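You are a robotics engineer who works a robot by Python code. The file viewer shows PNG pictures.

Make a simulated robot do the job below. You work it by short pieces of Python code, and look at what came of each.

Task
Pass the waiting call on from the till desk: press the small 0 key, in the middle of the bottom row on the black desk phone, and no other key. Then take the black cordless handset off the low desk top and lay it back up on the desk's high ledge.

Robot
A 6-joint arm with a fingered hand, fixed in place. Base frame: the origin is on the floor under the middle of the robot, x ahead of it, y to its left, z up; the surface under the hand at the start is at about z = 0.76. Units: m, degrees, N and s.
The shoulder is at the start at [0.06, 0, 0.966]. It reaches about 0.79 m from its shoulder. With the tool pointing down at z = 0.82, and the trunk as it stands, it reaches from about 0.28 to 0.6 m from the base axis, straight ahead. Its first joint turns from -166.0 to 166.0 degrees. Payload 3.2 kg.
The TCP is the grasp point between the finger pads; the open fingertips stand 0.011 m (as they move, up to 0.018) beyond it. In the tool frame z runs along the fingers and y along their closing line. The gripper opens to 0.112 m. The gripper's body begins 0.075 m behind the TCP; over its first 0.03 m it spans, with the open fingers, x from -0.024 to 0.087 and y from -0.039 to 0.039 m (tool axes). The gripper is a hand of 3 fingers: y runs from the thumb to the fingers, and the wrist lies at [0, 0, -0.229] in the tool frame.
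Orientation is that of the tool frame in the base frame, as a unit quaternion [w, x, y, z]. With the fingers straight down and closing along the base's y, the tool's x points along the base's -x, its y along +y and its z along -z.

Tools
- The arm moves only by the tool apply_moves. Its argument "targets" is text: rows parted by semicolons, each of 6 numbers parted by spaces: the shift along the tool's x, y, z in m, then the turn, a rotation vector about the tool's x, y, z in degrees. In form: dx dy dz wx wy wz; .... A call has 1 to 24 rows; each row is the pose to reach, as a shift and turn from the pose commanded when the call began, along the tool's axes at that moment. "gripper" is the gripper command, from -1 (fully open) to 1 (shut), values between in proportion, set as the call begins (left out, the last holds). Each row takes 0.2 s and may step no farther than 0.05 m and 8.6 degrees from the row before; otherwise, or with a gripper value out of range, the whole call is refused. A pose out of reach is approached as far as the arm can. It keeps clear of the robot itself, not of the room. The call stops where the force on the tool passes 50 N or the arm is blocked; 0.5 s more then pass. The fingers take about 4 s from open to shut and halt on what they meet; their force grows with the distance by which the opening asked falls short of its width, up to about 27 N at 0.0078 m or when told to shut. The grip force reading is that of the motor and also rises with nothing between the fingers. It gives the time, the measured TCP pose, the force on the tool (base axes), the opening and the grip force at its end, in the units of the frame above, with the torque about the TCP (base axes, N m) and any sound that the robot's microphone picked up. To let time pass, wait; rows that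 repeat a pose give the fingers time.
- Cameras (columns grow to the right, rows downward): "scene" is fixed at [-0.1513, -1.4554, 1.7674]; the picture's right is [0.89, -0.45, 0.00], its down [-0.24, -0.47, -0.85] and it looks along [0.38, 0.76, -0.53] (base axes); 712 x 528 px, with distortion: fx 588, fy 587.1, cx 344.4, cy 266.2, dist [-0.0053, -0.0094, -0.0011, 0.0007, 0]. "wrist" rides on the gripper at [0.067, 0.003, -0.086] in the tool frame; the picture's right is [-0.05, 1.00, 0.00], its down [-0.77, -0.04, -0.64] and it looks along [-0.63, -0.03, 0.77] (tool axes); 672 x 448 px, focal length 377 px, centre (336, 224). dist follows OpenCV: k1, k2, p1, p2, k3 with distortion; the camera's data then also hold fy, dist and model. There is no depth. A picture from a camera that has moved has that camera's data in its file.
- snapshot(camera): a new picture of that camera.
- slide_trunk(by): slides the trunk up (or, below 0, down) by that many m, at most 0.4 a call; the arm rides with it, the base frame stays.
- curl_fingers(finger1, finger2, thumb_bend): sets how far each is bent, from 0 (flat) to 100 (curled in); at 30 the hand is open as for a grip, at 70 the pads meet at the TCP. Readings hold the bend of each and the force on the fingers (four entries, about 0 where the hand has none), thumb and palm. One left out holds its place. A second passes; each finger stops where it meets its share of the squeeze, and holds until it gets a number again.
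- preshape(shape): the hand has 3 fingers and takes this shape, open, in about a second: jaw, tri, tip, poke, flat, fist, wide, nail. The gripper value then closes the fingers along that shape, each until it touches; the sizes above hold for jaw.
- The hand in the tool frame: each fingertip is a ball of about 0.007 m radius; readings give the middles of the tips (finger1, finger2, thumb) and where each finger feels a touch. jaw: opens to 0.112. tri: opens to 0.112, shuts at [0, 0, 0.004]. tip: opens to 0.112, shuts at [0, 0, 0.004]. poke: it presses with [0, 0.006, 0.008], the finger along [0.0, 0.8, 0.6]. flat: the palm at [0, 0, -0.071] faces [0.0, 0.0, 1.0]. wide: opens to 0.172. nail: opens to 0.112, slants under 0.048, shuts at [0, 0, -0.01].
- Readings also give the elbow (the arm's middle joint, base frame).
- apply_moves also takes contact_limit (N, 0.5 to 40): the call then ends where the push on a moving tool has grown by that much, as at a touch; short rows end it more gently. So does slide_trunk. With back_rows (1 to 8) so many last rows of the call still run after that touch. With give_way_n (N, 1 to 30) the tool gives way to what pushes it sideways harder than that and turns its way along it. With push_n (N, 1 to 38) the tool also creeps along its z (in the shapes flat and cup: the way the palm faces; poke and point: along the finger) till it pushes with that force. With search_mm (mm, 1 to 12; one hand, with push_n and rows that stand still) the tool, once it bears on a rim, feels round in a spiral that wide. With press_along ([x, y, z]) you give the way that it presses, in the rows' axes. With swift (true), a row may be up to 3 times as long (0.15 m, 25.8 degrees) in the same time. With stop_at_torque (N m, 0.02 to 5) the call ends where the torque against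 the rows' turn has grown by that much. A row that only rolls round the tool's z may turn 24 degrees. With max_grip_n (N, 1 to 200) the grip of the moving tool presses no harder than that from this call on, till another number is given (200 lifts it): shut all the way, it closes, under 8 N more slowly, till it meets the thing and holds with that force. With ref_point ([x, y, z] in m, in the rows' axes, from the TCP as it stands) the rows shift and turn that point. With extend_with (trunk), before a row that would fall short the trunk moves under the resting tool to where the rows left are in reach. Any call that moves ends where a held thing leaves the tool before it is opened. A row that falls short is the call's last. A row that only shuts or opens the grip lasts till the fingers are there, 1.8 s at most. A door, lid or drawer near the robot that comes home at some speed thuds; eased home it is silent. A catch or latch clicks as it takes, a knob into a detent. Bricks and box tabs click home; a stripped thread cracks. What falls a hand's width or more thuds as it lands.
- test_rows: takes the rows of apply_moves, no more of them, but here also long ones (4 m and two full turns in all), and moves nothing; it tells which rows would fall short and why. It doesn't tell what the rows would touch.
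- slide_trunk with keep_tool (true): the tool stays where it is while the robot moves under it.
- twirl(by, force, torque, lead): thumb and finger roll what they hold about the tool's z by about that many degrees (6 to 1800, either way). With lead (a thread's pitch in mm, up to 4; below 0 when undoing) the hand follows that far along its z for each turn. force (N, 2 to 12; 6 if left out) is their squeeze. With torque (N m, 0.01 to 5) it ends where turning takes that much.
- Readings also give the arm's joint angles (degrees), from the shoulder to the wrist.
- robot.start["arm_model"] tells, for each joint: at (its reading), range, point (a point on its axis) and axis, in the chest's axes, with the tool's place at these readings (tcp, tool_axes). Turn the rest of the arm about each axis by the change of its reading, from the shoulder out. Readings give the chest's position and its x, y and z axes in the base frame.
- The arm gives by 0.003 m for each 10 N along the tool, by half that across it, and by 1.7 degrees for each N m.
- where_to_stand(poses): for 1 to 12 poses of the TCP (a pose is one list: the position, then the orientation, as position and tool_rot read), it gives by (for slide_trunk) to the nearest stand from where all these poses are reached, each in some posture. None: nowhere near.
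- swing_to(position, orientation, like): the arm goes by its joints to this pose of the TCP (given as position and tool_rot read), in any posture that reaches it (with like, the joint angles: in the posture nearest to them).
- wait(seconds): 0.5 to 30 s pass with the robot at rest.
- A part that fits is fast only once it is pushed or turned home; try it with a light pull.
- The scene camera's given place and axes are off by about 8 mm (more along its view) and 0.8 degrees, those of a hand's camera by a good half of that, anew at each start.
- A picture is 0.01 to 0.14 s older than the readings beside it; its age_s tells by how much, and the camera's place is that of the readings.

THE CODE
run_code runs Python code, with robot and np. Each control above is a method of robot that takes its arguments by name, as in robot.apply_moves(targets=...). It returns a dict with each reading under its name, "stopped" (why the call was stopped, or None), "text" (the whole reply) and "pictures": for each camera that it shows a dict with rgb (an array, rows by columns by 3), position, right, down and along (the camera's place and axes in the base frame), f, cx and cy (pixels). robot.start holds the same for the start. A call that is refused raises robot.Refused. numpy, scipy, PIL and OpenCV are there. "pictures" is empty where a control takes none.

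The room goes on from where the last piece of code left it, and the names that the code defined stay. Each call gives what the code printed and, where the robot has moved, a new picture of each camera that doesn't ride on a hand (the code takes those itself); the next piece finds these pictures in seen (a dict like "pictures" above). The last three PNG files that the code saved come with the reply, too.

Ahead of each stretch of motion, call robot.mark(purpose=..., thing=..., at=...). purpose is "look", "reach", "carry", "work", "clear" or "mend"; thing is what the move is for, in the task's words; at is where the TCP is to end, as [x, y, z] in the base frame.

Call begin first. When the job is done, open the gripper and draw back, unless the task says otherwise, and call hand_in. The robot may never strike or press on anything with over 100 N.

Request:
begin()

```text
The code runs in /workdir/runs/start0.
clock: 0.0
position: [0.3612, -0.1234, 1.1396]
tool_rot: [0.001, 0.001, 1.0, 0.0]
ft_force: [-0.9, 0.1, -0.5]
moment: [-0.03, -0.01, -0.01]
width: 0.112
grip_force: 0.1
shape: jaw
bend: [30.0, 30.0, 30.0]
finger forces: [0.0, 0.0, 0.1, 0.0, 0.0, 0.1]
fingertips: [[0.0102, 0.0624, 0.005], [-0.0099, 0.0619, 0.0056], [-0.0002, -0.0634, 0.0043]]
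joint angles: [22.3, 11.2, 0.0, 59.2, -54.8, 141.3, -167.1]
elbow: [0.142, -0.0344, 1.2481]
trunk travel left (down, up): [-0.449, 0.141]
chest position: [0.0, -0.0003, 0.9662]
chest axes: [[1.0, 0.0, 0.0], [0.0, 1.0, 0.0], [0.0, 0.0, 1.0]]
at 0 s; pictures: scene
```

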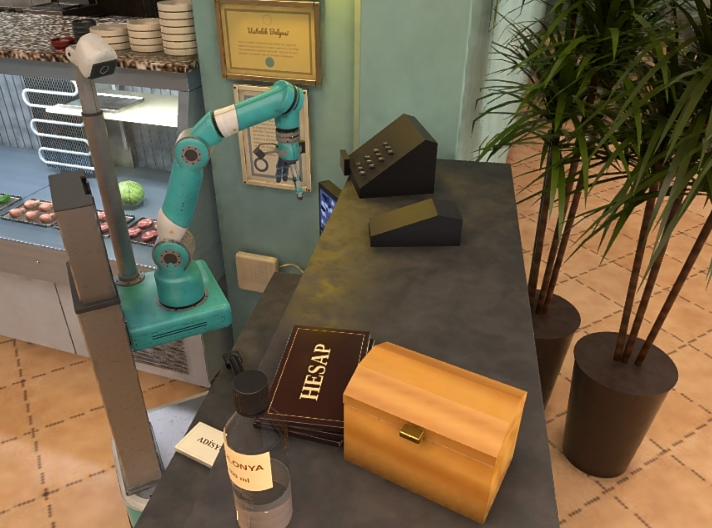

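```python
from PIL import Image
import cv2, json
print({k:v for k,v in robot.start.items() if k not in ('pictures','text')})
s=robot.snapshot(camera='scene'); w=robot.snapshot(camera='wrist')
S0=s['pictures']['scene']; W0=w['pictures']['wrist']
print({k:v for k,v in S0.items() if k!='rgb'});print({k:v for k,v in W0.items() if k!='rgb'})
Image.fromarray(S0['rgb']).resize((1424,1056),Image.LANCZOS).save('s0.png')
Image.fromarray(W0['rgb']).resize((1344,896),Image.LANCZOS).save('w0.png')
```

```text
{'stopped': None, 'clock': 0.0, 'position': [0.3612, -0.1234, 1.1396], 'tool_rot': [0.001, 0.001, 1.0, 0.0], 'ft_force': [-0.9, 0.1, -0.5], 'moment': [-0.03, -0.01, -0.01], 'width': 0.112, 'grip_force': 0.1, 'shape': 'jaw', 'bend': [30.0, 30.0, 30.0], 'finger forces': [0.0, 0.0, 0.1, 0.0, 0.0, 0.1], 'fingertips': [[0.0102, 0.0624, 0.005], [-0.0099, 0.0619, 0.0056], [-0.0002, -0.0634, 0.0043]], 'joint angles': [22.3, 11.2, 0.0, 59.2, -54.8, 141.3, -167.1], 'elbow': [0.142, -0.0344, 1.2481], 'trunk travel left (down, up)': [-0.449, 0.141], 'chest position': [0.0, -0.0003, 0.9662], 'chest axes': [[1.0, 0.0, 0.0], [0.0, 1.0, 0.0], [0.0, 0.0, 1.0]], 'arm_model': {'at': [22.29, 11.23, 0.0, 59.17, -54.82, 141.26, -167.1], 'range': [[-164.0, 164.0], [-84.0, 118.0], [0.0, 0.0], [2.0, 147.0], [-164.0, 164.0], [-164.0, 164.0], [-172.0, 172.0]], 'point': [[0.06, 0.0, -0.1522], [0.06, 0.0, 0.0001], [0.076, -0.0066, 0.0871], [0.1441, -0.0345, 0.2836], [0.2064, -0.0601, 0.3435], [0.3613, -0.1235, 0.4031], [0.3614, -0.1235, 0.3331]], 'axis': [[0.0, 0.0, -1.0], [0.3793, 0.9253, 0.0], [0.0, 0.0, 0.0], [0.3793, 0.9253, 0.0], [0.8717, -0.3573, 0.3354], [0.8449, 0.1928, -0.499], [0.0012, 0.0008, -1.0]], 'slides': [False, False, False, False, False, False, False], 'tcp': [0.3616, -0.1233, 0.1744], 'tool_axes':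 [[-1.0, 0.0011, -0.0012], [0.0011, 1.0, 0.0008], [0.0012, 0.0008, -1.0]]}}
{'position': array([-0.1513, -1.4554,  1.7674]), 'right': array([ 0.8929, -0.4503,  0.    ]), 'down': array([-0.2371, -0.4701, -0.8502]), 'along': array([ 0.3829,  0.7591, -0.5265]), 'f': 588.0, 'cx': 344.4, 'cy': 266.2, 'fy': 587.1, 'dist': array([-0.0053, -0.0094, -0.0011,  0.0007,  0.    ]), 'model': 'radial', 'age_s': 0.04}
{'position': array([ 0.2935, -0.1194,  1.2271]), 'right': array([4.930e-02, 9.988e-01, 8.000e-04]), 'down': array([ 0.7699, -0.0385,  0.6369]), 'along': array([ 0.6362, -0.0307, -0.7709]), 'f': 377.0, 'cx': 336.0, 'cy': 224.0, 'age_s': 0.023}
at 0 s; pictures: s0.png, w0.png
```

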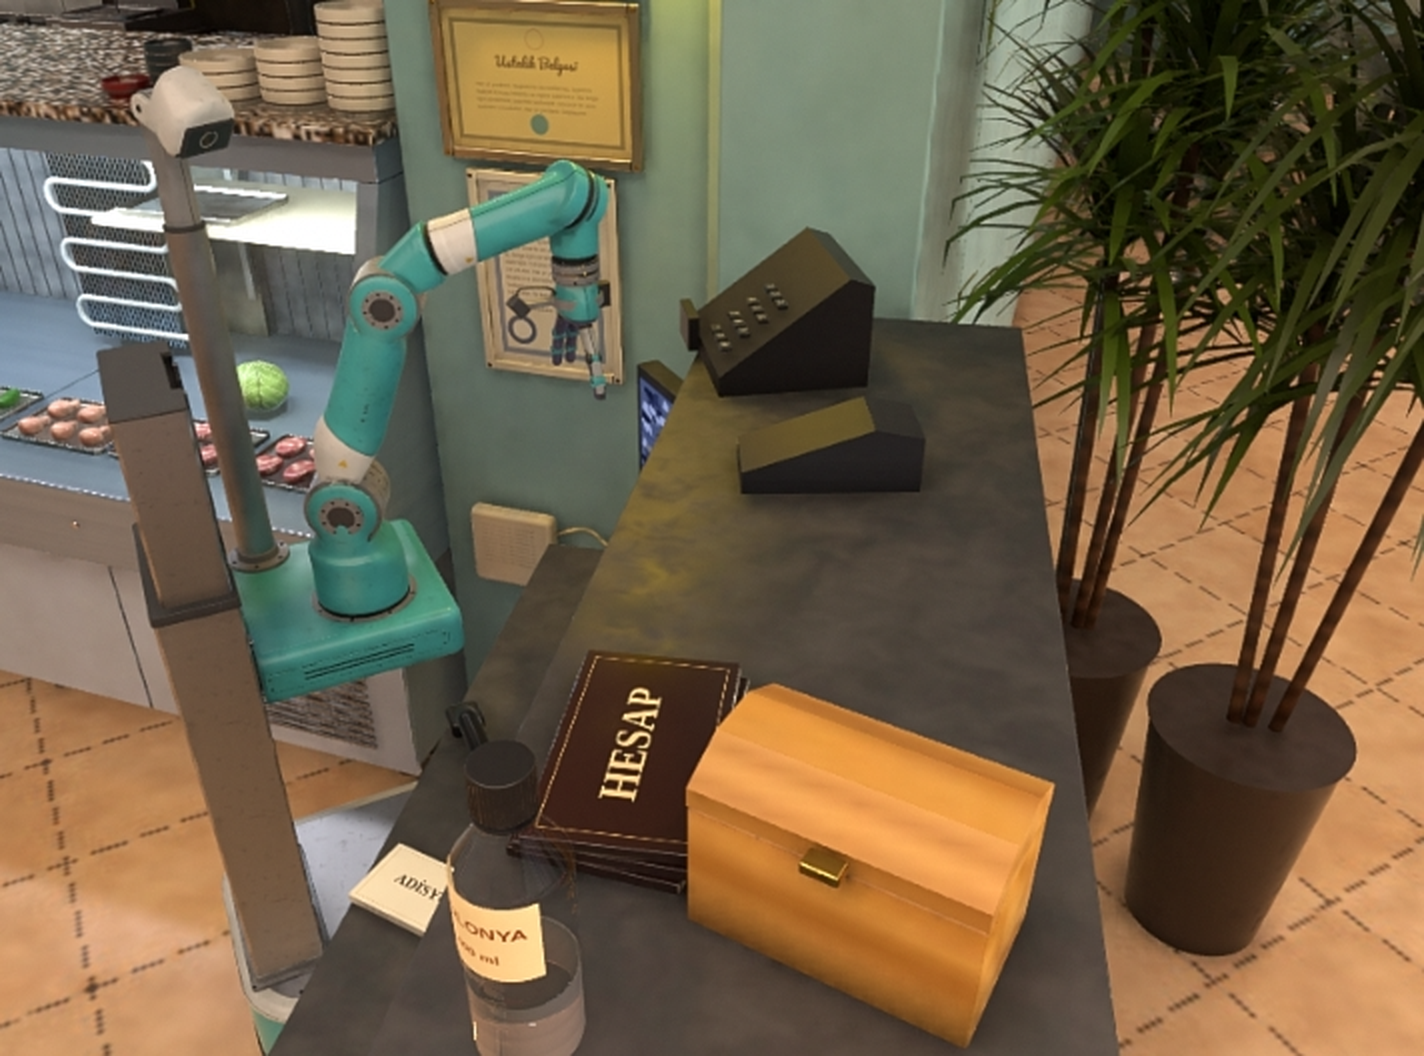

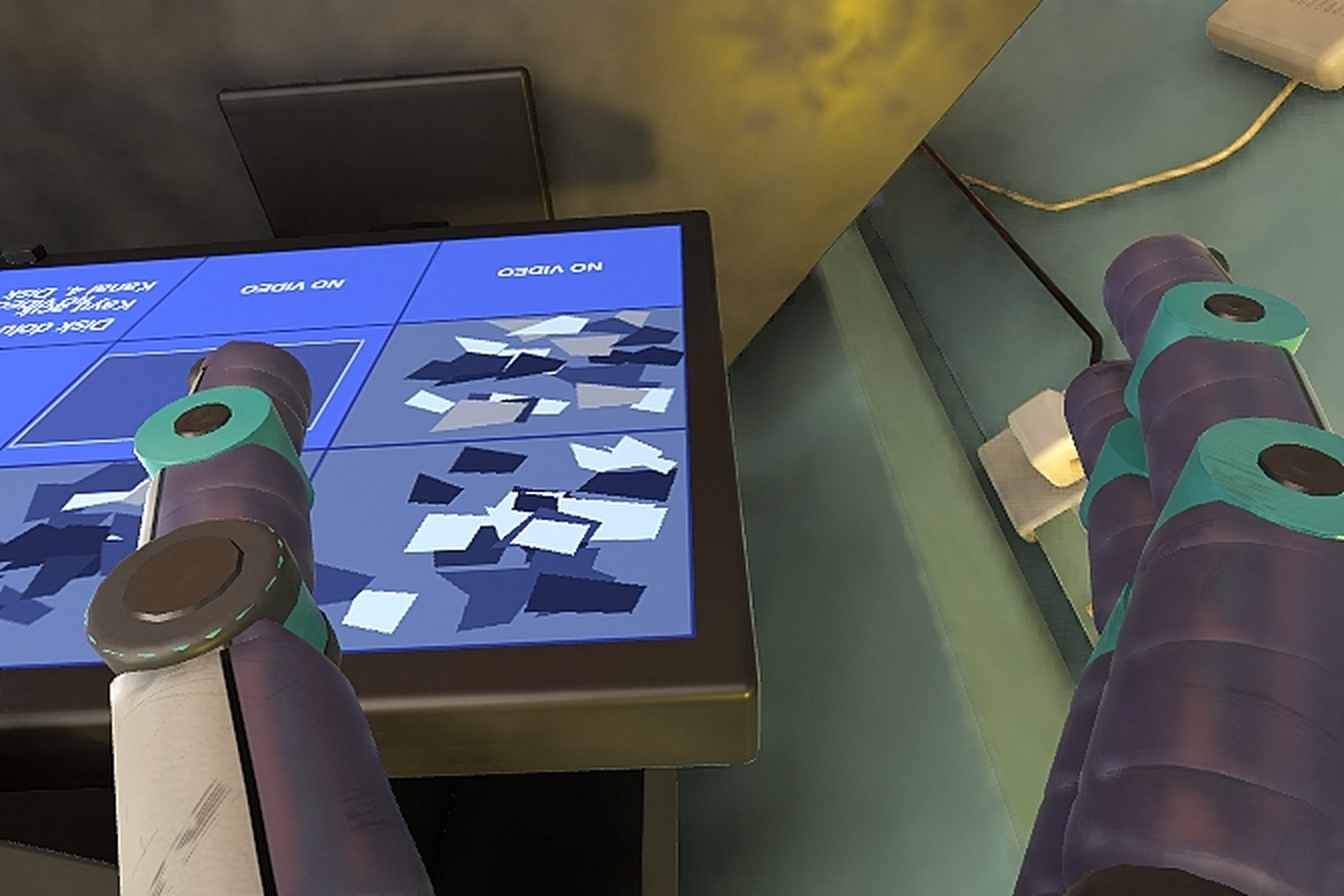

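```python
from scipy.spatial.transform import Rotation as Rot
np.set_printoptions(precision=4,suppress=True)
def ray(c,u,v):
    fy=c.get('fy',c['f'])
    if 'dist' in c:
        K=np.array([[c['f'],0,c['cx']],[0,fy,c['cy']],[0,0,1]])
        x,y=cv2.undistortPoints(np.array([[[u,v]]],float),K,np.array(c['dist']))[0,0]
    else: x,y=(u-c['cx'])/c['f'],(v-c['cy'])/fy
    d=np.array(c['along'])+x*np.array(c['right'])+y*np.array(c['down'])
    return np.array(c['position']),d/np.linalg.norm(d)
def atz(c,u,v,z):
    p,d=ray(c,u,v); return p+d*(z-p[2])/d[2]
def proj(c,P):
    d=np.array(P)-c['position']; x,y,z=d@c['right'],d@c['down'],d@c['along']
    return np.array([c['cx']+c['f']*x/z,c['cy']+c.get('fy',c['f'])*y/z])
def tri(*obs):
    A=np.zeros((3,3));b=np.zeros(3);R=[]
    for c,u,v in obs:
        p,d=ray(c,u,v);M=np.eye(3)-np.outer(d,d);A+=M;b+=M@p;R.append((p,M))
    X=np.linalg.solve(A,b);return X,[round(float(np.linalg.norm(M@(X-p))),4) for p,M in R]
print('low top near edge',[atz(S0,u/2,v/2,.76) for u,v in [(549,546),(470,690),(400,820),(275,1050),(603,549)]])
print('pad',[atz(S0,u/2,v/2,.77) for u,v in [(400,845),(350,897),(420,932)]])
print('black',[atz(S0,u/2,v/2,.78) for u,v in [(465,702),(450,730),(480,740)]])
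print('monitor corner',tri((S0,639/2,365/2),(W0,757/2,690/2)),tri((S0,657/2,360/2),(W0,757/2,762/2)))
for z in (1.05,1.1,1.15,1.2):
    print(z,[atz(S0,u/2,v/2,z) for u,v in [(690,372),(600,555),(520,725),(385,1040),(1022,328),(1115,1040)]])
print('wrist: desk end',[atz(W0,u/2,v/2,.76) for u,v in [(1040,0),(735,365)]])
print('monitor base',[atz(W0,u/2,v/2,.77) for u,v in [(220,93),(527,68)]])
Image.fromarray(S0['rgb'][250:528,130:400]).resize((1080,1112),Image.LANCZOS).save('s0c.png')
```

```text
low top near edge [array([0.3633, 0.0607, 0.76  ]), array([ 0.1391, -0.2294,  0.76  ]), array([-0.0075, -0.4215,  0.76  ]), array([-0.1935, -0.6634,  0.76  ]), array([0.4368, 0.0136, 0.76  ])]
pad [array([-0.0191, -0.4698,  0.77  ]), array([-0.0869, -0.5191,  0.77  ]), array([-0.0324, -0.5982,  0.77  ])]
black [array([ 0.1201, -0.2743,  0.78  ]), array([ 0.0866, -0.3182,  0.78  ]), array([ 0.1144, -0.3529,  0.78  ])]
monitor corner (array([ 0.454 , -0.1071,  1.1226]), [0.0019, 0.0019]) (array([ 0.4812, -0.107 ,  1.1255]), [0.0028, 0.0028])
1.05 [array([ 0.5762, -0.017 ,  1.05  ]), array([ 0.2595, -0.4193,  1.05  ]), array([ 0.081 , -0.6513,  1.05  ]), array([-0.1125, -0.9171,  1.05  ]), array([ 1.1316, -0.1038,  1.05  ]), array([ 0.3329, -1.1418,  1.05  ])]
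1.1 [array([ 0.5255, -0.1173,  1.1   ]), array([ 0.2309, -0.4915,  1.1   ]), array([ 0.0648, -0.7074,  1.1   ]), array([-0.1152, -0.9547,  1.1   ]), array([ 1.0421, -0.198 ,  1.1   ]), array([ 0.2992, -1.1636,  1.1   ])]
1.15 [array([ 0.4748, -0.2175,  1.15  ]), array([ 0.2023, -0.5637,  1.15  ]), array([ 0.0486, -0.7634,  1.15  ]), array([-0.1179, -0.9922,  1.15  ]), array([ 0.9527, -0.2922,  1.15  ]), array([ 0.2654, -1.1855,  1.15  ])]
1.2 [array([ 0.4241, -0.3178,  1.2   ]), array([ 0.1736, -0.6359,  1.2   ]), array([ 0.0324, -0.8194,  1.2   ]), array([-0.1206, -1.0297,  1.2   ]), array([ 0.8633, -0.3864,  1.2   ]), array([ 0.2317, -1.2074,  1.2   ])]
wrist: desk end [array([0.376 , 0.0756, 0.76  ]), array([ 0.6021, -0.0877,  0.76  ])]
monitor base [array([ 0.3977, -0.3803,  0.77  ]), array([ 0.3934, -0.2045,  0.77  ])]
at 0 s; pictures: s0c.png
```

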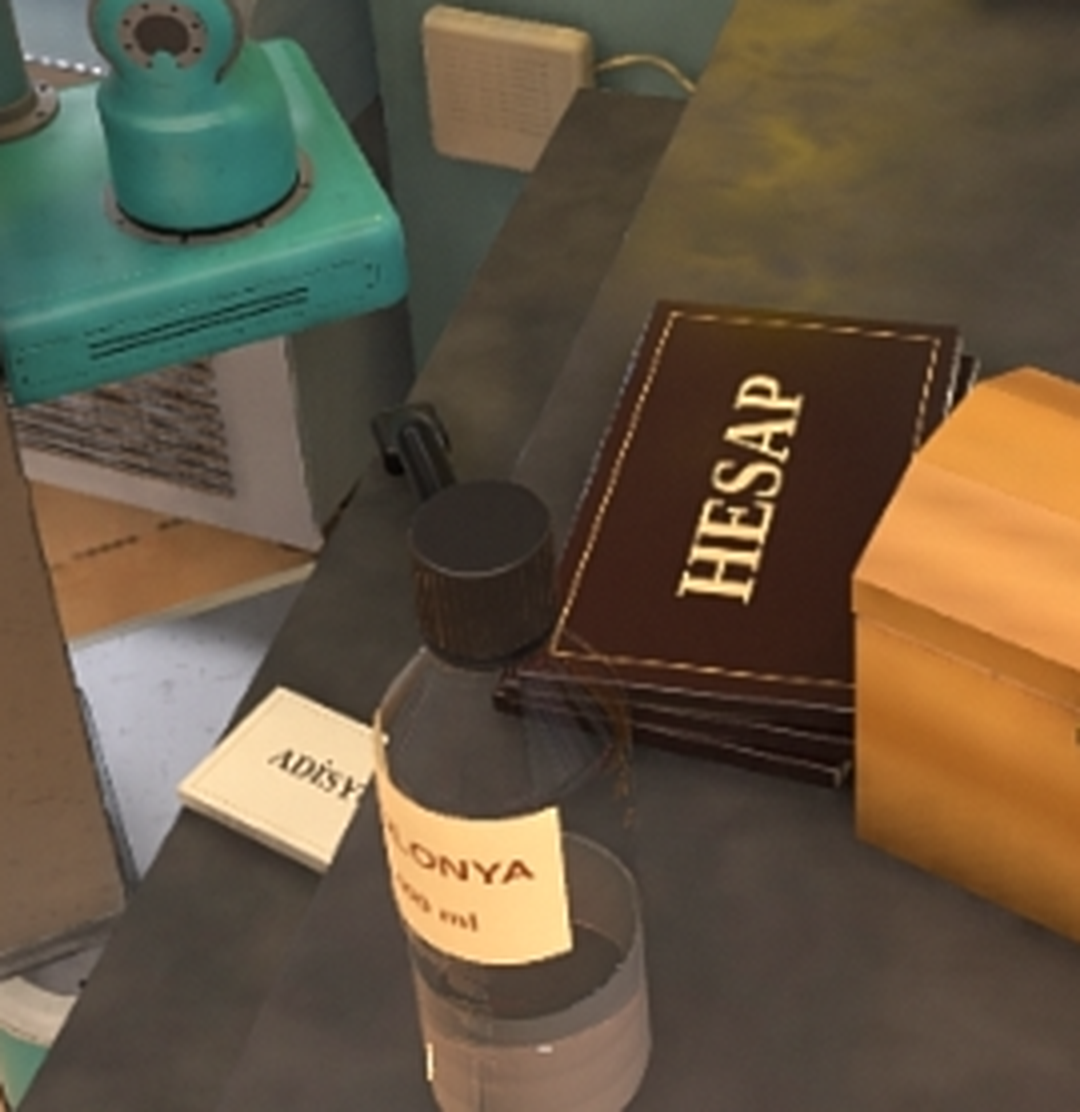

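```python
N=np.array([0.792,-0.610,0]);T=np.array([0.610,0.792,0])
def q2R(q): return Rot.from_quat([q[1],q[2],q[3],q[0]]).as_matrix()
def R2q(R):
    x,y,z,w=Rot.from_matrix(R).as_quat();return [float(w),float(x),float(y),float(z)]
Rd=np.diag([-1.,1,-1])
def Rz(a): return Rot.from_euler('z',a,degrees=True).as_matrix()
def Rx(a): return Rot.from_euler('x',a,degrees=True).as_matrix()
def Ry(a): return Rot.from_euler('y',a,degrees=True).as_matrix()
cur={'p':np.array(robot.start['position']),'R':q2R(robot.start['tool_rot'])}
def rows_of(poses):
    out=[]
    for p,R in poses:
        d=cur['R'].T@(np.array(p)-cur['p']);w=Rot.from_matrix(cur['R'].T@R).as_rotvec(degrees=True)
        out.append(' '.join('%.5f'%x for x in d)+' '+' '.join('%.3f'%x for x in w))
    return '; '.join(out)
def line(p1,R1,p0=None,R0=None,step=0.03,astep=6,n=None,ease=True):
    p0=cur['p'] if p0 is None else p0;R0=cur['R'] if R0 is None else R0
    p1=np.array(p1,float);rv=Rot.from_matrix(R0.T@R1).as_rotvec()
    if n is None: n=max(1,int(np.ceil(max(np.linalg.norm(p1-p0)/step,np.degrees(np.linalg.norm(rv))/astep))))
    out=[]
    for i in range(1,n+1):
        s=i/n
        if ease: s=0.4*s+0.6*(3*s*s-2*s**3)
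        out.append((p0+(p1-p0)*s,R0@Rot.from_rotvec(rv*s).as_matrix()))
    return out
def show(r):
    for k in ('stopped','clock','position','tool_rot','ft_force','moment','width','grip_force','finger forces','fingertips','joint angles','elbow','chest position'):
        if k in r: print(k,r[k])
    ex={k:v for k,v in r.items() if k not in robot.start}
    if ex: print(ex)
def go(poses,**kw):
    global last
    r=robot.apply_moves(targets=rows_of(poses),**kw);last=r
    pm=np.array(r['position'])
    if r['stopped'] is None and np.linalg.norm(pm-poses[-1][0])<0.004:
        cur['p'],cur['R']=np.array(poses[-1][0]),poses[-1][1]
    else:
        cur['p'],cur['R']=pm,q2R(r['tool_rot'])
    print(r['text']);return r
def wsnap(name,scale=2,flip=False):
    c=robot.snapshot(camera='wrist')['pictures']['wrist']
    Image.fromarray(c['rgb']).resize((672*scale,448*scale),Image.LANCZOS).save(name+'.png');return c
P1=np.array([0.16,-0.21,1.10]);R1=Rz(-58)@Rd
path=line(P1,R1)
print(len(path),robot.test_rows(targets=rows_of(path))['text'])
```

```text
10 every row is in reach
fingertips at the last pose, as now bent (base frame): [[0.208, -0.169, 1.096], [0.218, -0.186, 1.096], [0.107, -0.243, 1.097]]
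at 0 s; pictures: scene
```

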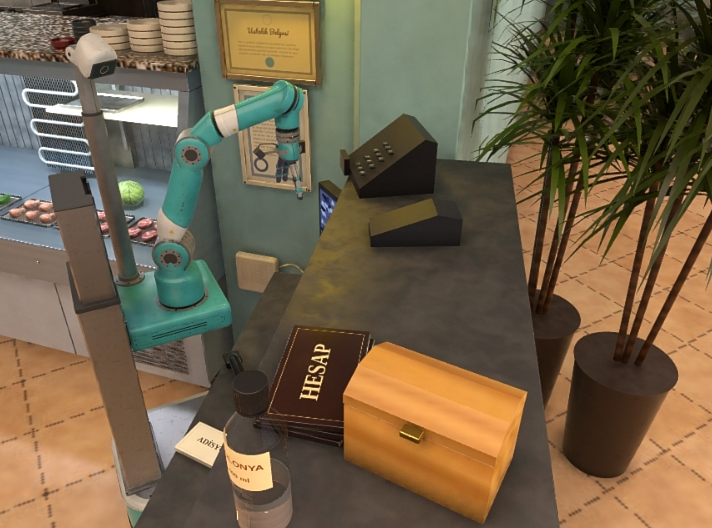

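```python
robot.mark(purpose='reach',thing='black desk phone',at=[float(x) for x in P1])
r=go(path)
W1=wsnap('w1')
```

```text
clock: 2.5
position: [0.1624, -0.2095, 1.1023]
tool_rot: [0.001, 0.483, 0.875, 0.002]
ft_force: [-0.1, 0.3, 0.0]
moment: [0.04, 0.05, 0.02]
width: 0.112
grip_force: 0.1
shape: jaw
bend: [30.0, 30.0, 30.0]
finger forces: [0.1, 0.0, 0.0, 0.0, 0.0, 0.1]
fingertips: [[0.0102, 0.0624, 0.005], [-0.0099, 0.0619, 0.0056], [-0.0002, -0.0634, 0.0043]]
joint angles: [64.5, -10.5, 0.0, 93.0, -40.9, 120.6, -137.7]
elbow: [0.052, 0.02, 1.2614]
joints allow a turn about the tool's z of: [310.0, -30.0]
trunk travel left (down, up): [-0.449, 0.141]
chest position: [0.0, -0.0003, 0.9662]
chest axes: [[1.0, 0.0, 0.0], [0.0, 1.0, 0.0], [0.0, 0.0, 1.0]]
at 2 s; pictures: scene, w1.png
```

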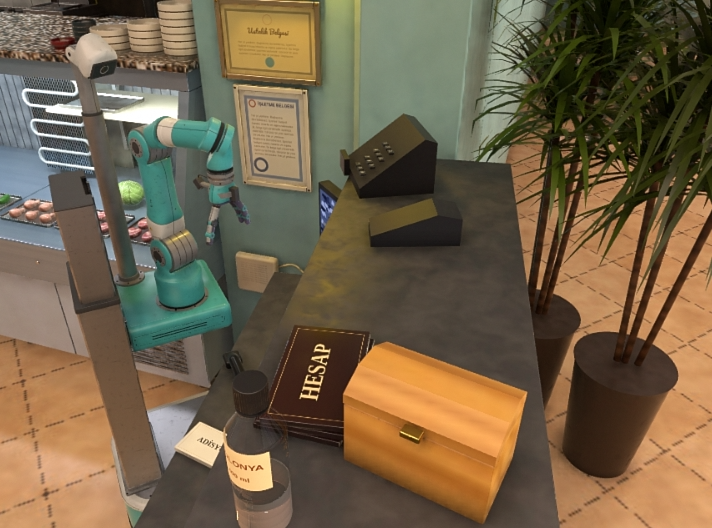

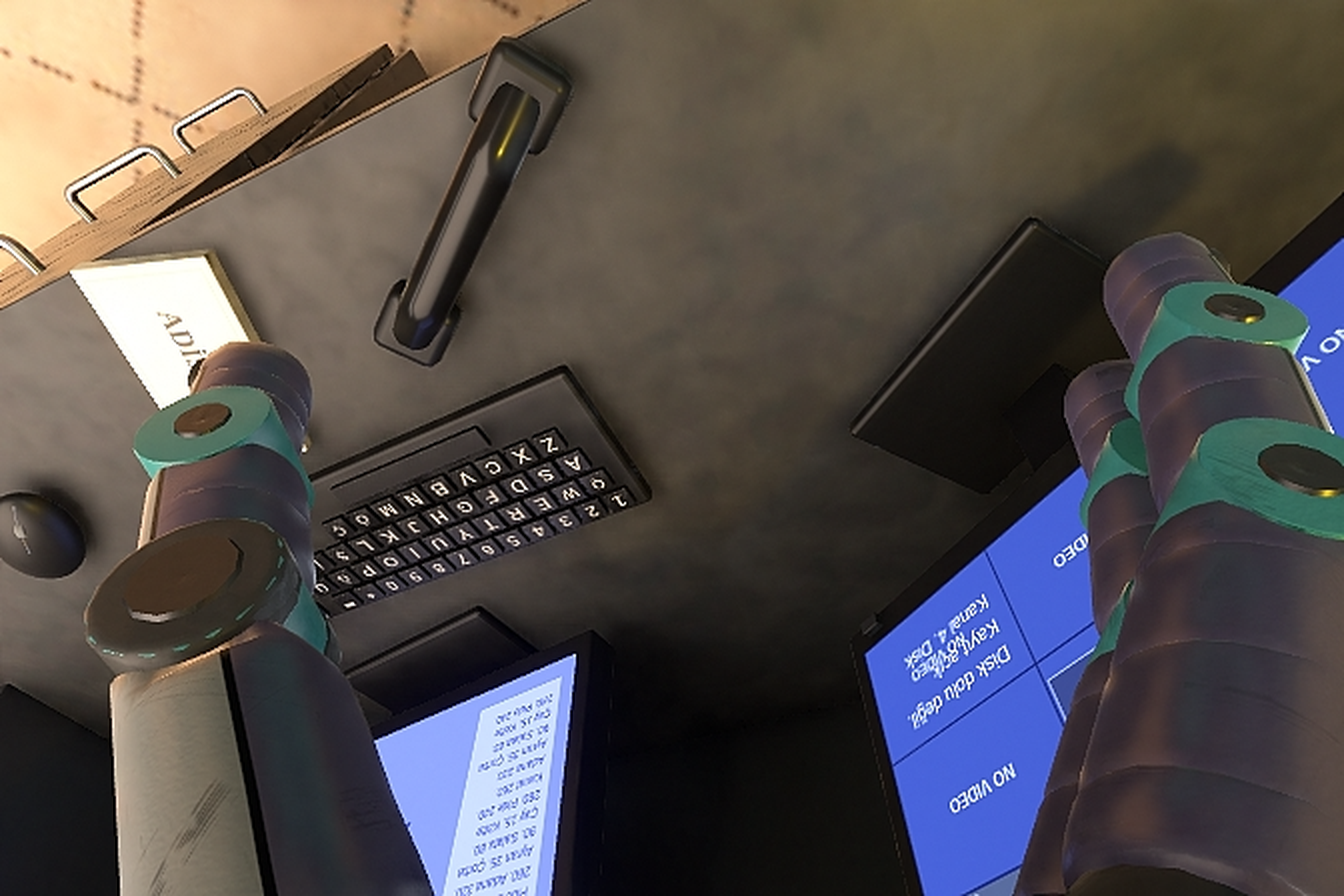

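```python
def stack(cam,n=6):
    cs=[robot.snapshot(camera=cam)['pictures'][cam] for i in range(n)]
    c=dict(cs[-1]);c['rgb']=np.mean([x['rgb'].astype(float) for x in cs],0);return c
def crop(c,box,sc,name,gamma=0.7,grid=10,pts=None):
    x0,y0,x1,y1=box
    a=(np.clip(np.asarray(c['rgb'],float)[y0:y1,x0:x1]/255,0,1)**gamma*255).astype(np.uint8)
    a=cv2.resize(a,None,fx=sc,fy=sc,interpolation=cv2.INTER_CUBIC)
    if grid:
        for x in range((x0//grid+1)*grid,x1,grid):
            X=int((x-x0+.5)*sc);cv2.line(a,(X,0),(X,8),(255,255,0),1);cv2.putText(a,str(x),(X-12,20),0,.38,(255,255,0),1)
        for y in range((y0//grid+1)*grid,y1,grid):
            Y=int((y-y0+.5)*sc);cv2.line(a,(0,Y),(8,Y),(255,255,0),1);cv2.putText(a,str(y),(10,Y+4),0,.38,(255,255,0),1)
    if pts is not None:
        for u,v in pts: cv2.circle(a,(int((u-x0+.5)*sc),int((v-y0+.5)*sc)),3,(255,0,0),-1)
    Image.fromarray(a).save(name+'.png')
S1=stack('scene',10);W1=stack('wrist',6)
crop(S1,(330,105,450,205),10,'phone')
crop(S1,(310,100,530,300),5,'ledge',grid=20)
crop(W1,(170,5,310,195),6,'hs',grid=10)
```

```text
at 2 s; pictures: phone.png, ledge.png, hs.png
```

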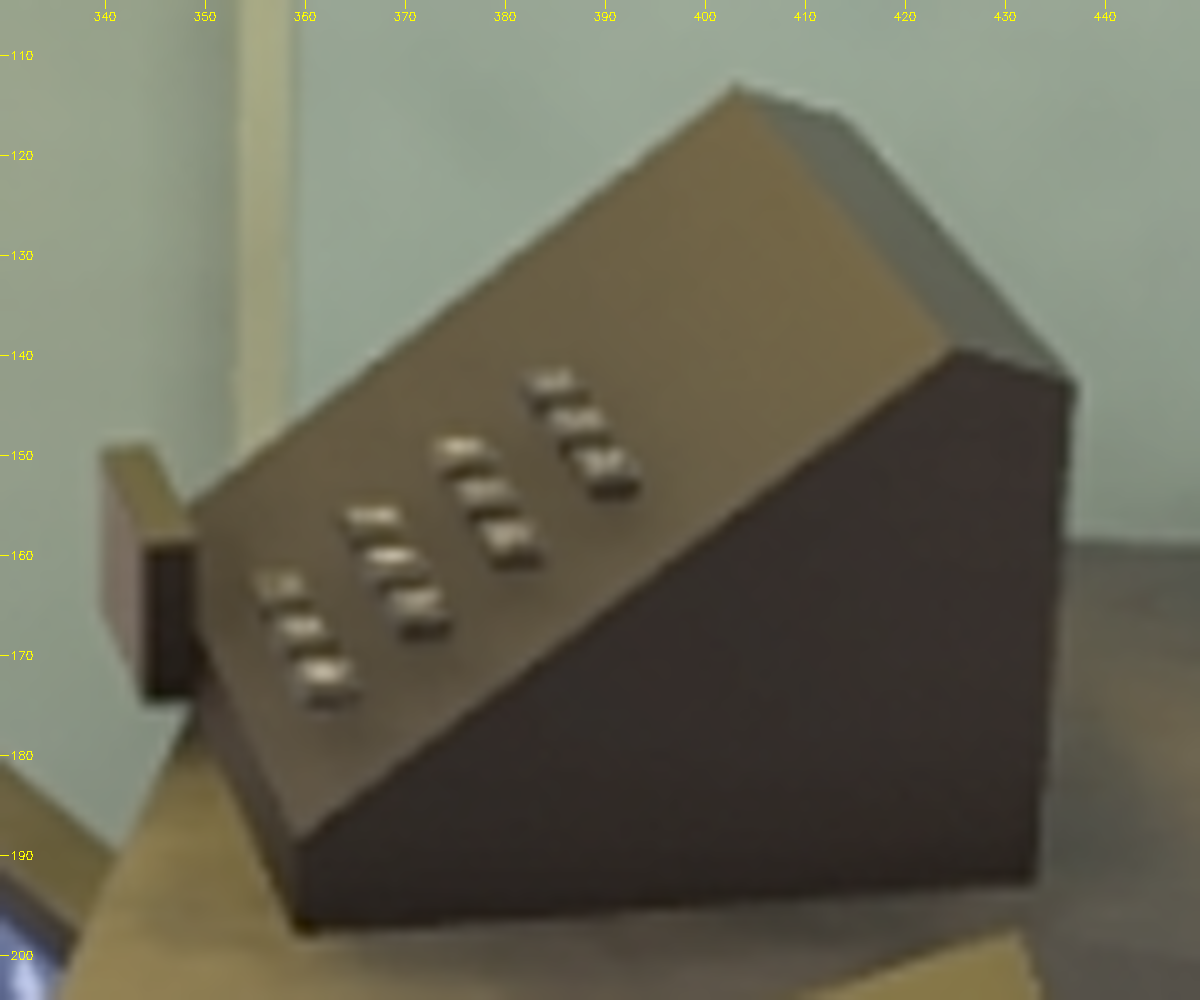

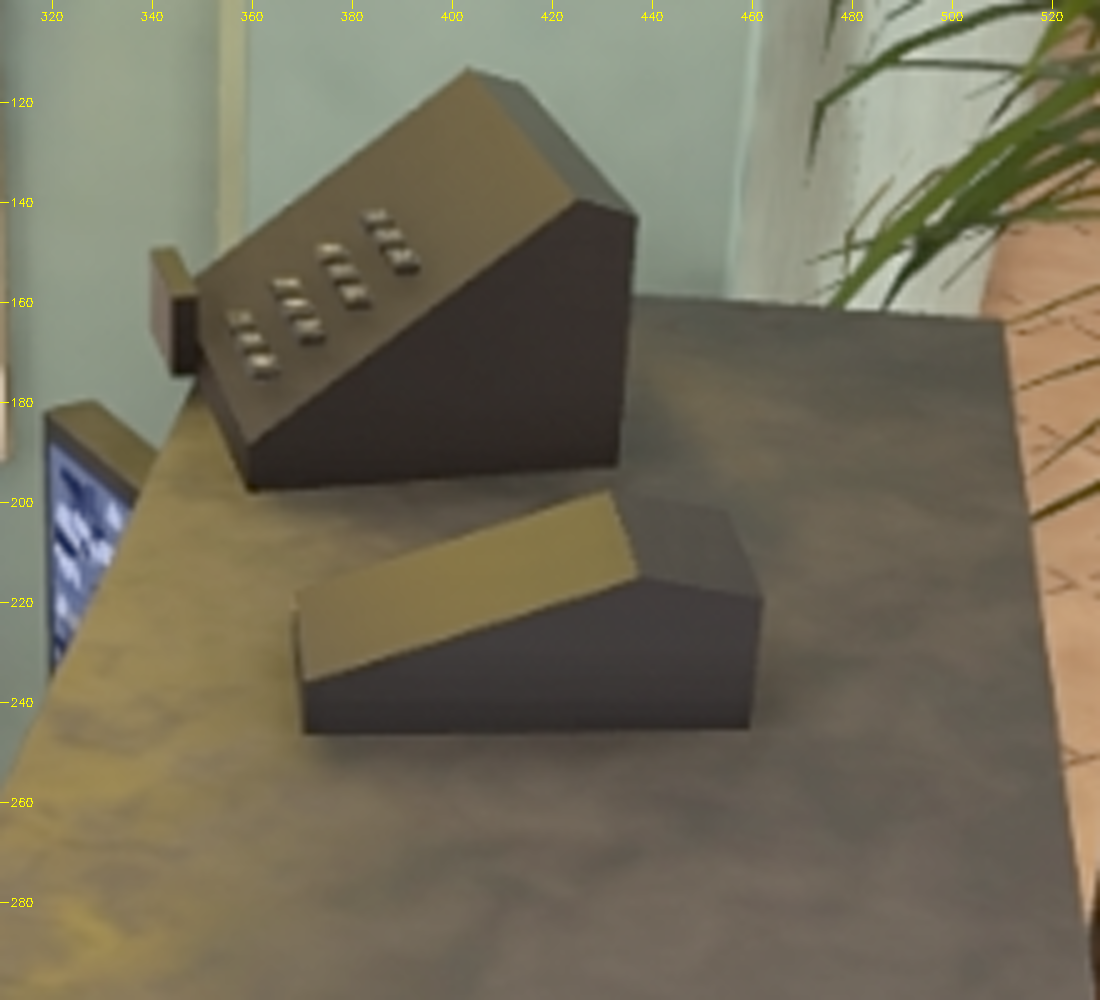

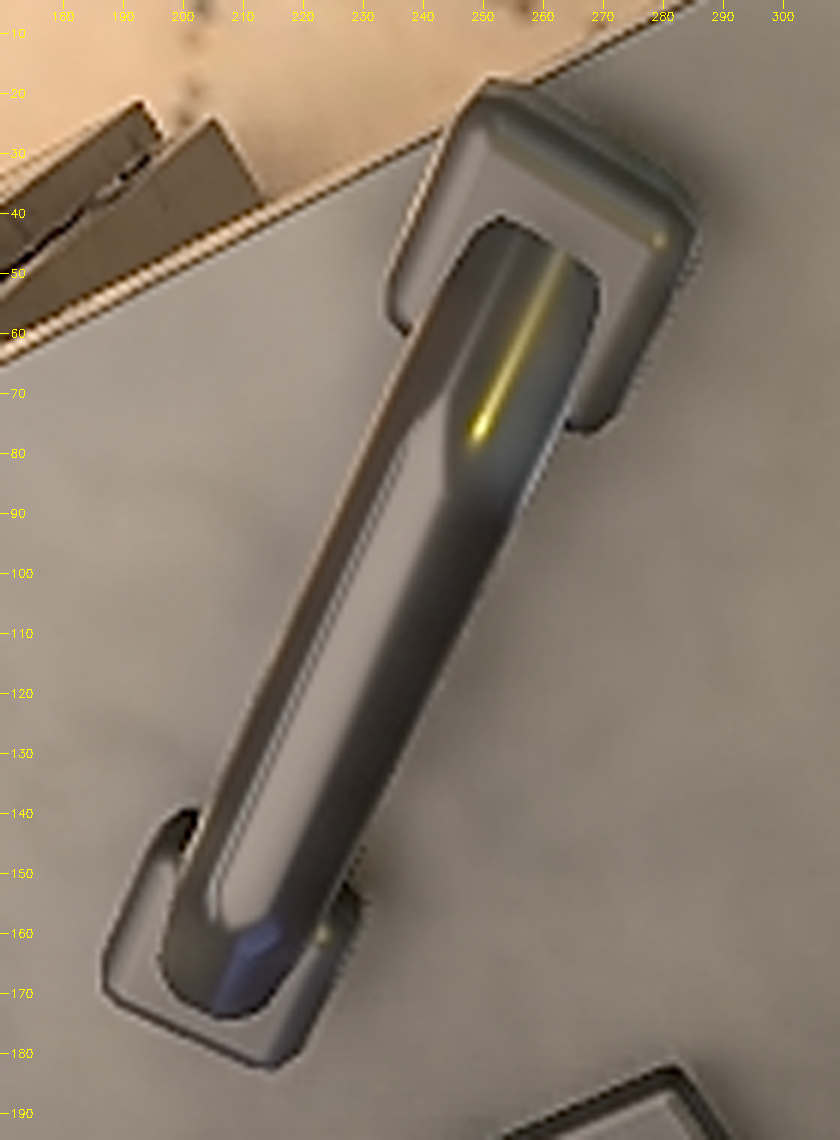

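```python
def onplane(c,u,v,p0,n):
    p,d=ray(c,u,v);return p+d*((np.array(p0)-p)@n)/(d@n)
for zl in (1.14,1.16,1.18):
    A=atz(S1,359.3,198,zl);B=atz(S1,433.2,192.7,zl)
    e=(B-A)/np.linalg.norm(B-A);side=np.array([-e[1],e[0],0])
    A2=onplane(S1,359.2,188.7,A,side);C=onplane(S1,425,139.5,A,side);B2=onplane(S1,437,142.7,A,side)
    up=(C-A2)/np.linalg.norm(C-A2);nn=np.cross(up,side)
    k0=onplane(S1,359.6,167,A2+nn*.004,nn)
    print(zl,'A',A,'B',B,'yaw',np.degrees(np.arctan2(e[1],e[0])),'A2',A2,'C',C,'B2',B2,'slope',np.degrees(np.arcsin(up[2])),'n',nn)
    print(' far',onplane(S1,403,113,A2,nn),onplane(S1,348.5,154.6,A2,nn),'key0',k0,'#',onplane(S1,362,171.6,A2+nn*.004,nn),'8',onplane(S1,368.5,159.9,A2+nn*.004,nn))
    print(' ledge edge n',[atz(S1,u,v,zl)@N for u,v in [(345,185),(320,238),(310,257),(260,362)]],'t end',atz(S1,510.5,164,zl)@T,atz(S1,437,158.6,zl)@T)
    print(' pos',[atz(S1,u,v,zl) for u,v in [(370.5,246),(459.5,245)]])
print('desk edge',[ (atz(W1,u,v,.76),atz(W1,u,v,.76)@N) for u,v in [(283,6.5),(170,66),(0,155)]])
print('handset',atz(W1,259,48,.79),atz(W1,208,165,.79))
```

```text
1.14 A [ 0.4838 -0.2787  1.14  ] B [ 0.6661 -0.3355  1.14  ] yaw -17.296824138716246 A2 [ 0.4833 -0.2785  1.1653] C [ 0.6354 -0.3259  1.2822] B2 [ 0.6648 -0.335   1.2724] slope 36.27313815703681 n [-0.5649  0.1759  0.8062]
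 far [ 0.6985 -0.1228  1.2821] [ 0.5562 -0.0778  1.1726] key0 [ 0.5285 -0.195   1.1837] # [ 0.5194 -0.2252  1.1839] 8 [ 0.5515 -0.2003  1.201 ]
 ledge edge n [np.float64(0.5033366228776425), np.float64(0.5027601768024036), np.float64(0.5004733191759634), np.float64(0.49951164117881847)] t end 0.37531933581349497 0.37785965335474264
 pos [array([ 0.3921, -0.5024,  1.14  ]), array([ 0.5651, -0.5849,  1.14  ])]
1.16 A [ 0.4636 -0.3162  1.16  ] B [ 0.64   -0.3712  1.16  ] yaw -17.29682413871613 A2 [ 0.463  -0.316   1.1845] C [ 0.6103 -0.3619  1.2977] B2 [ 0.6387 -0.3708  1.2881] slope 36.27313815703678 n [-0.5649  0.1759  0.8062]
 far [ 0.6714 -0.1653  1.2976] [ 0.5337 -0.1217  1.1916] key0 [ 0.5067 -0.2355  1.2025] # [ 0.4979 -0.2647  1.2026] 8 [ 0.529  -0.2406  1.2192]
 ledge edge n [np.float64(0.5117723186737013), np.float64(0.511214248310137), np.float64(0.5090002901936248), np.float64(0.508069268173437)] t end 0.32366842297277126 0.32612776131283167
 pos [array([ 0.3748, -0.5328,  1.16  ]), array([ 0.5423, -0.6127,  1.16  ])]
1.18 A [ 0.4433 -0.3537  1.18  ] B [ 0.614  -0.4069  1.18  ] yaw -17.296824138716218 A2 [ 0.4428 -0.3536  1.2037] C [ 0.5852 -0.3979  1.3131] B2 [ 0.6127 -0.4065  1.3039] slope 36.27313815703684 n [-0.5649  0.1759  0.8062]
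 far [ 0.6443 -0.2078  1.313 ] [ 0.5111 -0.1657  1.2106] key0 [ 0.4849 -0.2759  1.2212] # [ 0.4763 -0.3042  1.2214] 8 [ 0.5064 -0.2808  1.2373]
 ledge edge n [np.float64(0.5202080144697598), np.float64(0.5196683198178703), np.float64(0.5175272612112861), np.float64(0.5166268951680555)] t end 0.2720175101320479 0.27439586927092097
 pos [array([ 0.3575, -0.5632,  1.18  ]), array([ 0.5194, -0.6404,  1.18  ])]
desk edge [(array([ 0.1195, -0.2379,  0.76  ]), np.float64(0.23973802572341812)), (array([ 0.0359, -0.3504,  0.76  ]), np.float64(0.24217651052517228)), (array([-0.1245, -0.5655,  0.76  ]), np.float64(0.2463424648377067))]
handset [ 0.1144 -0.2763  0.79  ] [ 0.1109 -0.4299  0.79  ]
at 2 s; pictures: none, as the robot has not moved
```

```python
robot.mark(purpose='reach',thing='0 key on the black desk phone',at=[0.44,-0.24,1.28])
r=robot.preshape(shape='poke');print(r['text'])
W2=wsnap('w2')
S2=stack('scene',4);crop(S2,(170,130,290,270),8,'hand')
```

```text
clock: 4.1
position: [0.1625, -0.2093, 1.1025]
tool_rot: [0.001, 0.483, 0.875, 0.002]
ft_force: [-0.7, -0.5, 0.1]
moment: [0.03, 0.01, 0.0]
width: 0.0003
grip_force: 0.1
shape: poke
bend: [74.0, 74.0, 100.0]
finger forces: [0.0, 0.0, 0.1, 0.1, 0.0, 0.0]
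fingertips: [[0.0104, 0.0118, -0.0155], [-0.0102, 0.0108, -0.0163], [0.0001, 0.0218, -0.0124]]
joint angles: [64.3, -10.5, 0.0, 93.0, -41.0, 120.6, -137.6]
elbow: [0.052, 0.02, 1.2614]
trunk travel left (down, up): [-0.449, 0.141]
chest position: [-0.0001, -0.0003, 0.9662]
chest axes: [[1.0, 0.0, 0.0001], [0.0, 1.0, 0.0], [-0.0001, 0.0, 1.0]]
at 4 s; pictures: scene, w2.png, hand.png
```

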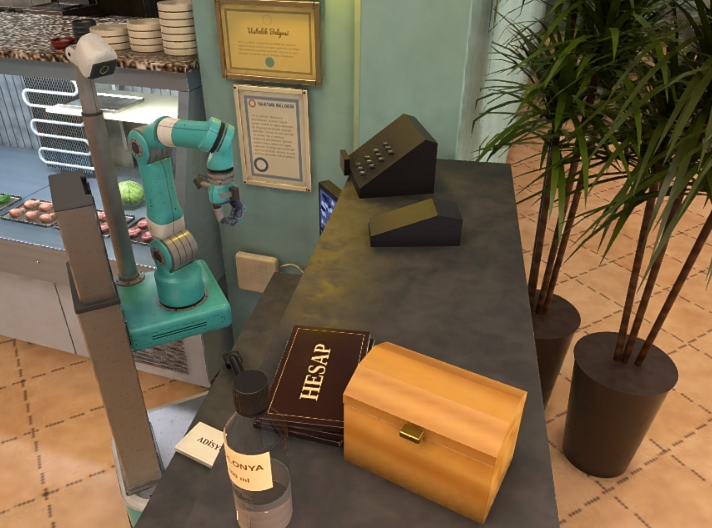

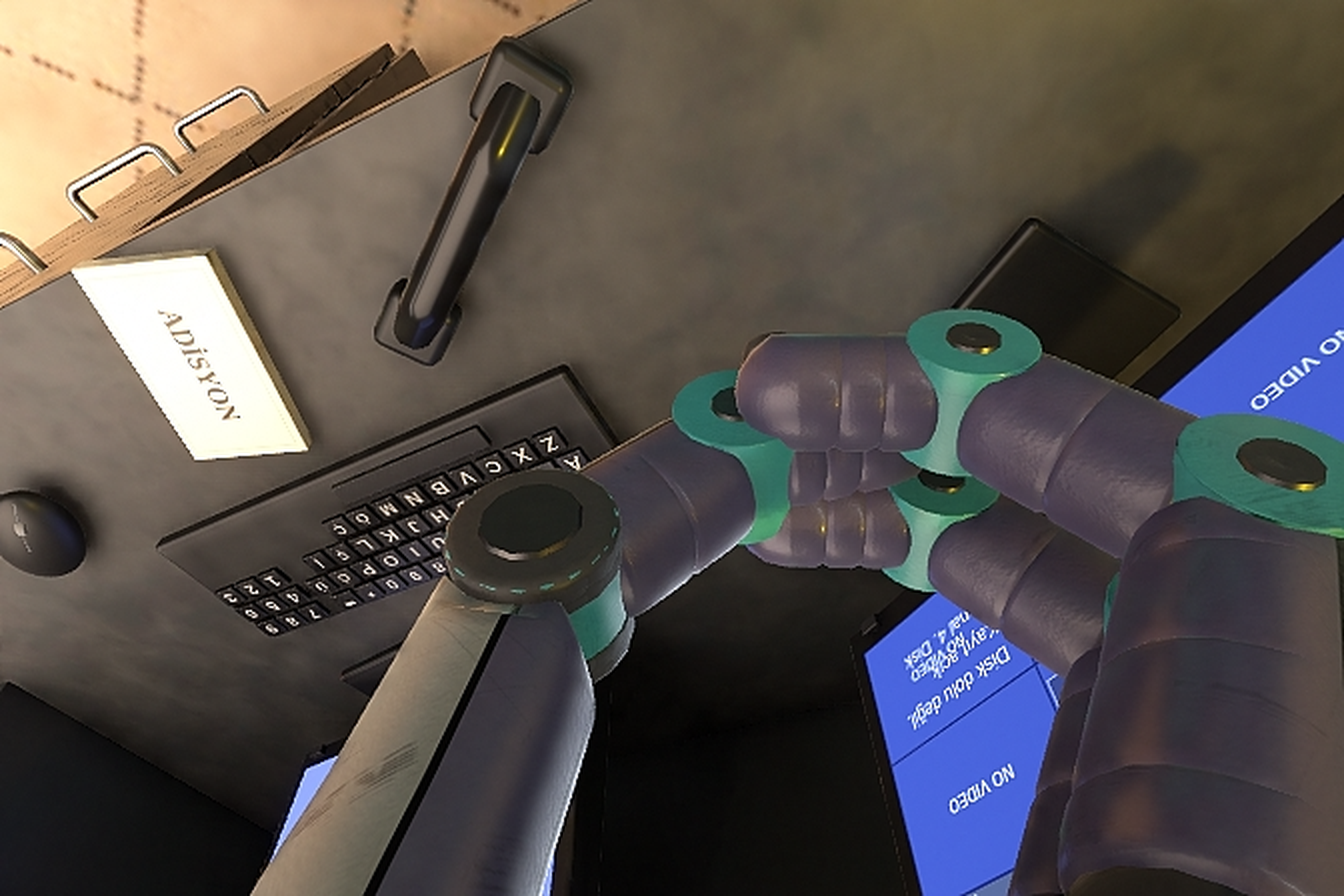

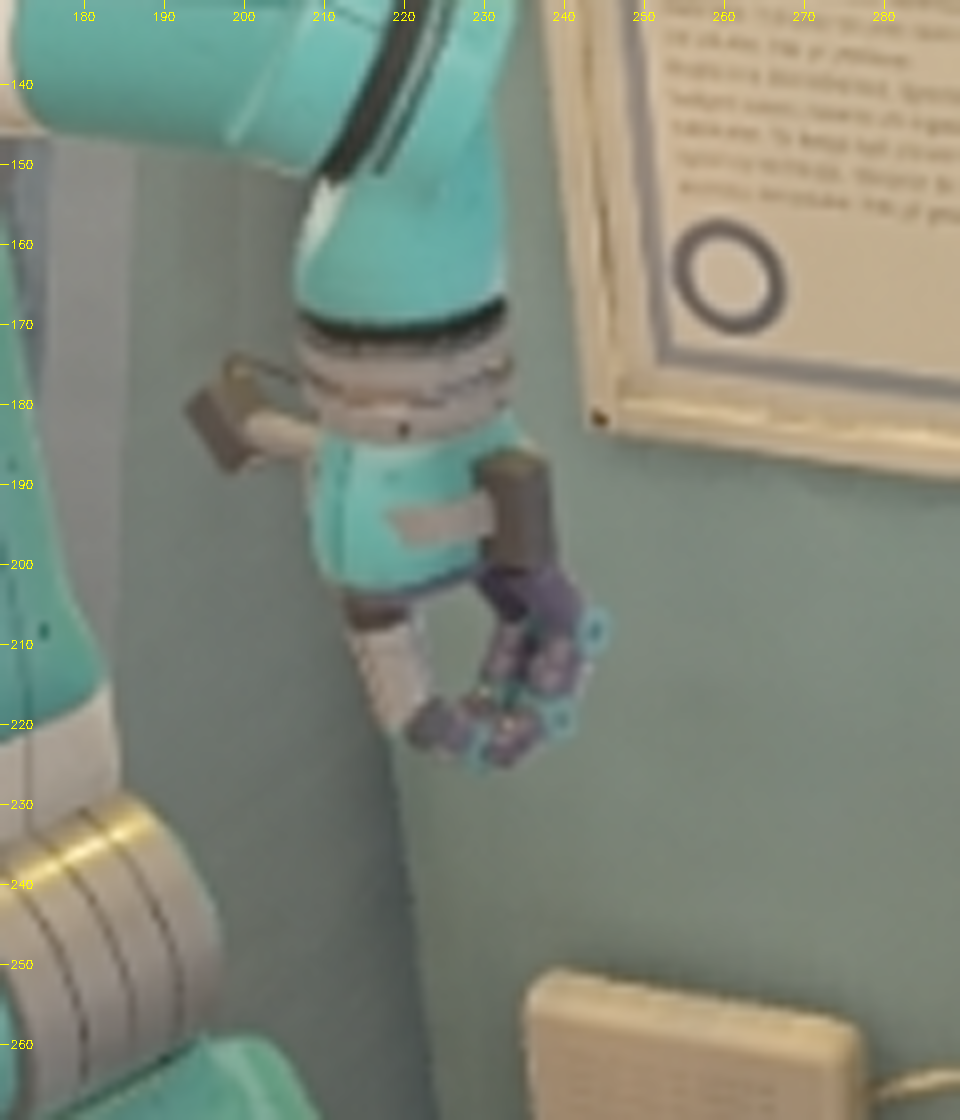

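```python
r=robot.snapshot(camera='wrist');print(r['text']);print({k:v for k,v in r.items() if k not in('pictures','text')})
W2=wsnap('w2')
```

```text
taken
{'stopped': None, 'taken': ''}
at 4 s; pictures: w2.png
```

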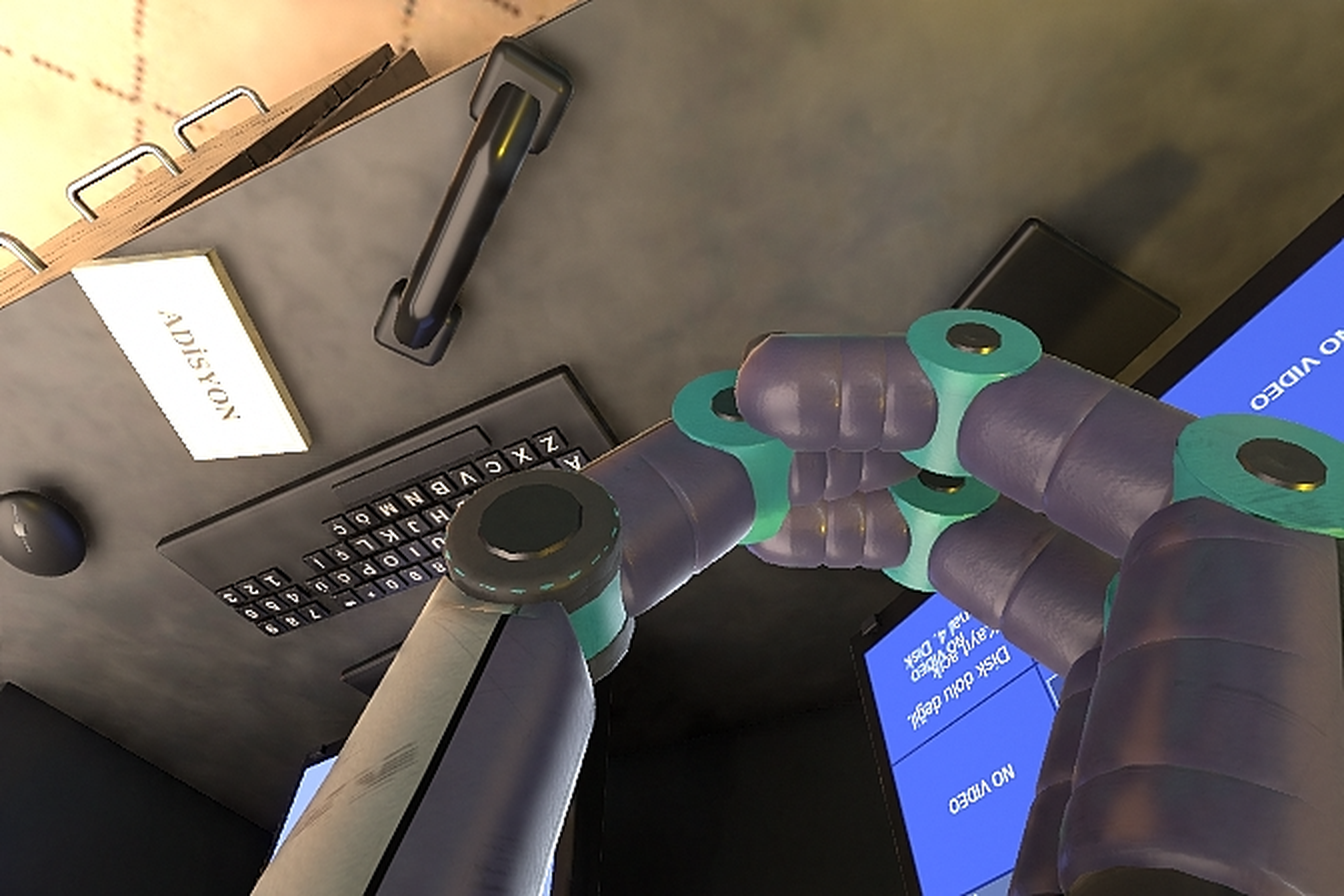

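```python
nn=np.array([-0.5649,0.1759,0.8062]);K0=np.array([0.496,-0.256,1.212])
Rk=Rz(-17.3)@Ry(-36.3)@Rd
print(Rk)
Pk=K0+nn*0.10
print(robot.where_to_stand(poses=[list(map(float,Pk))+R2q(Rk),list(map(float,K0))+R2q(Rk)]))
AM=robot.start['arm_model']
def fk(q,cz):
    M=np.eye(4);pts=[]
    for i in range(7):
        a=np.array(AM['axis'][i]);p=np.array(AM['point'][i])
        pts.append((M@np.r_[p,1])[:3]+[0,0,cz])
        if np.linalg.norm(a)<.5: continue
        R=Rot.from_rotvec(a/np.linalg.norm(a)*np.radians(q[i]-AM['at'][i])).as_matrix()
        G=np.eye(4);G[:3,:3]=R;G[:3,3]=p-R@p;M=M@G
    return (M@np.r_[AM['tcp'],1])[:3]+[0,0,cz],M[:3,:3]@np.array(AM['tool_axes']).T,pts
from scipy.optimize import least_squares
idx=[0,1,3,4,5,6];lo=np.array(AM['range'])[idx,0];hi=np.array(AM['range'])[idx,1]
def ik(p,R,cz,q0):
    def f(x):
        q=np.zeros(7);q[idx]=x;a,B,_=fk(q,cz)
        return np.r_[(a-p)*10,Rot.from_matrix(B@R.T).as_rotvec()]
    s=least_squares(f,np.clip(np.array(q0)[idx],lo+.01,hi-.01),bounds=(lo,hi));q=np.zeros(7);q[idx]=s.x
    return q,np.linalg.norm(s.fun)
q=last['joint angles'];print(fk(q,.9662)[:2])
for cz in (1.04,1.07,1.10):
    print(cz,ik(Pk,Rk,cz,q),ik(K0,Rk,cz,q))
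```

```text
[[-0.7695  0.2974  0.5652]
 [ 0.2397  0.9548 -0.176 ]
 [-0.592   0.     -0.8059]]
{'stopped': None, 'text': 'by: 0.1', 'by': 0.1, 'pictures': {}}
(array([ 0.1619, -0.2105,  1.1023]), array([[-0.5299,  0.8481,  0.0049],
       [ 0.8481,  0.5299,  0.0035],
       [ 0.0003,  0.006 , -1.    ]]))
1.04 (array([  38.3785,   15.15  ,    0.    ,   44.7856,  -20.0895,  103.5608,
       -140.6121]), np.float64(2.2316011412159755e-09)) (array([  35.1246,   18.5302,    0.    ,   59.6836,  -11.2378,   79.4764,
       -131.5465]), np.float64(1.7188883891425743e-09))
1.07 (array([  38.3779,   10.148 ,    0.    ,   59.7406,  -14.1554,   90.6528,
       -137.2044]), np.float64(3.1147072962110358e-15)) (array([  35.124 ,   16.5555,    0.    ,   69.3758,   -7.2191,   70.1306,
       -130.0654]), np.float64(8.802423884201324e-11))
1.1 (array([  38.3773,    7.2018,    0.    ,   70.7617,   -9.7307,   80.6321,
       -135.2694]), np.float64(3.1948536659842117e-13)) (array([  35.1234,   15.6263,    0.    ,   77.3074,   -3.5244,   61.8319,
       -129.2358]), np.float64(9.062753000663025e-14))
at 4 s; pictures: scene
```

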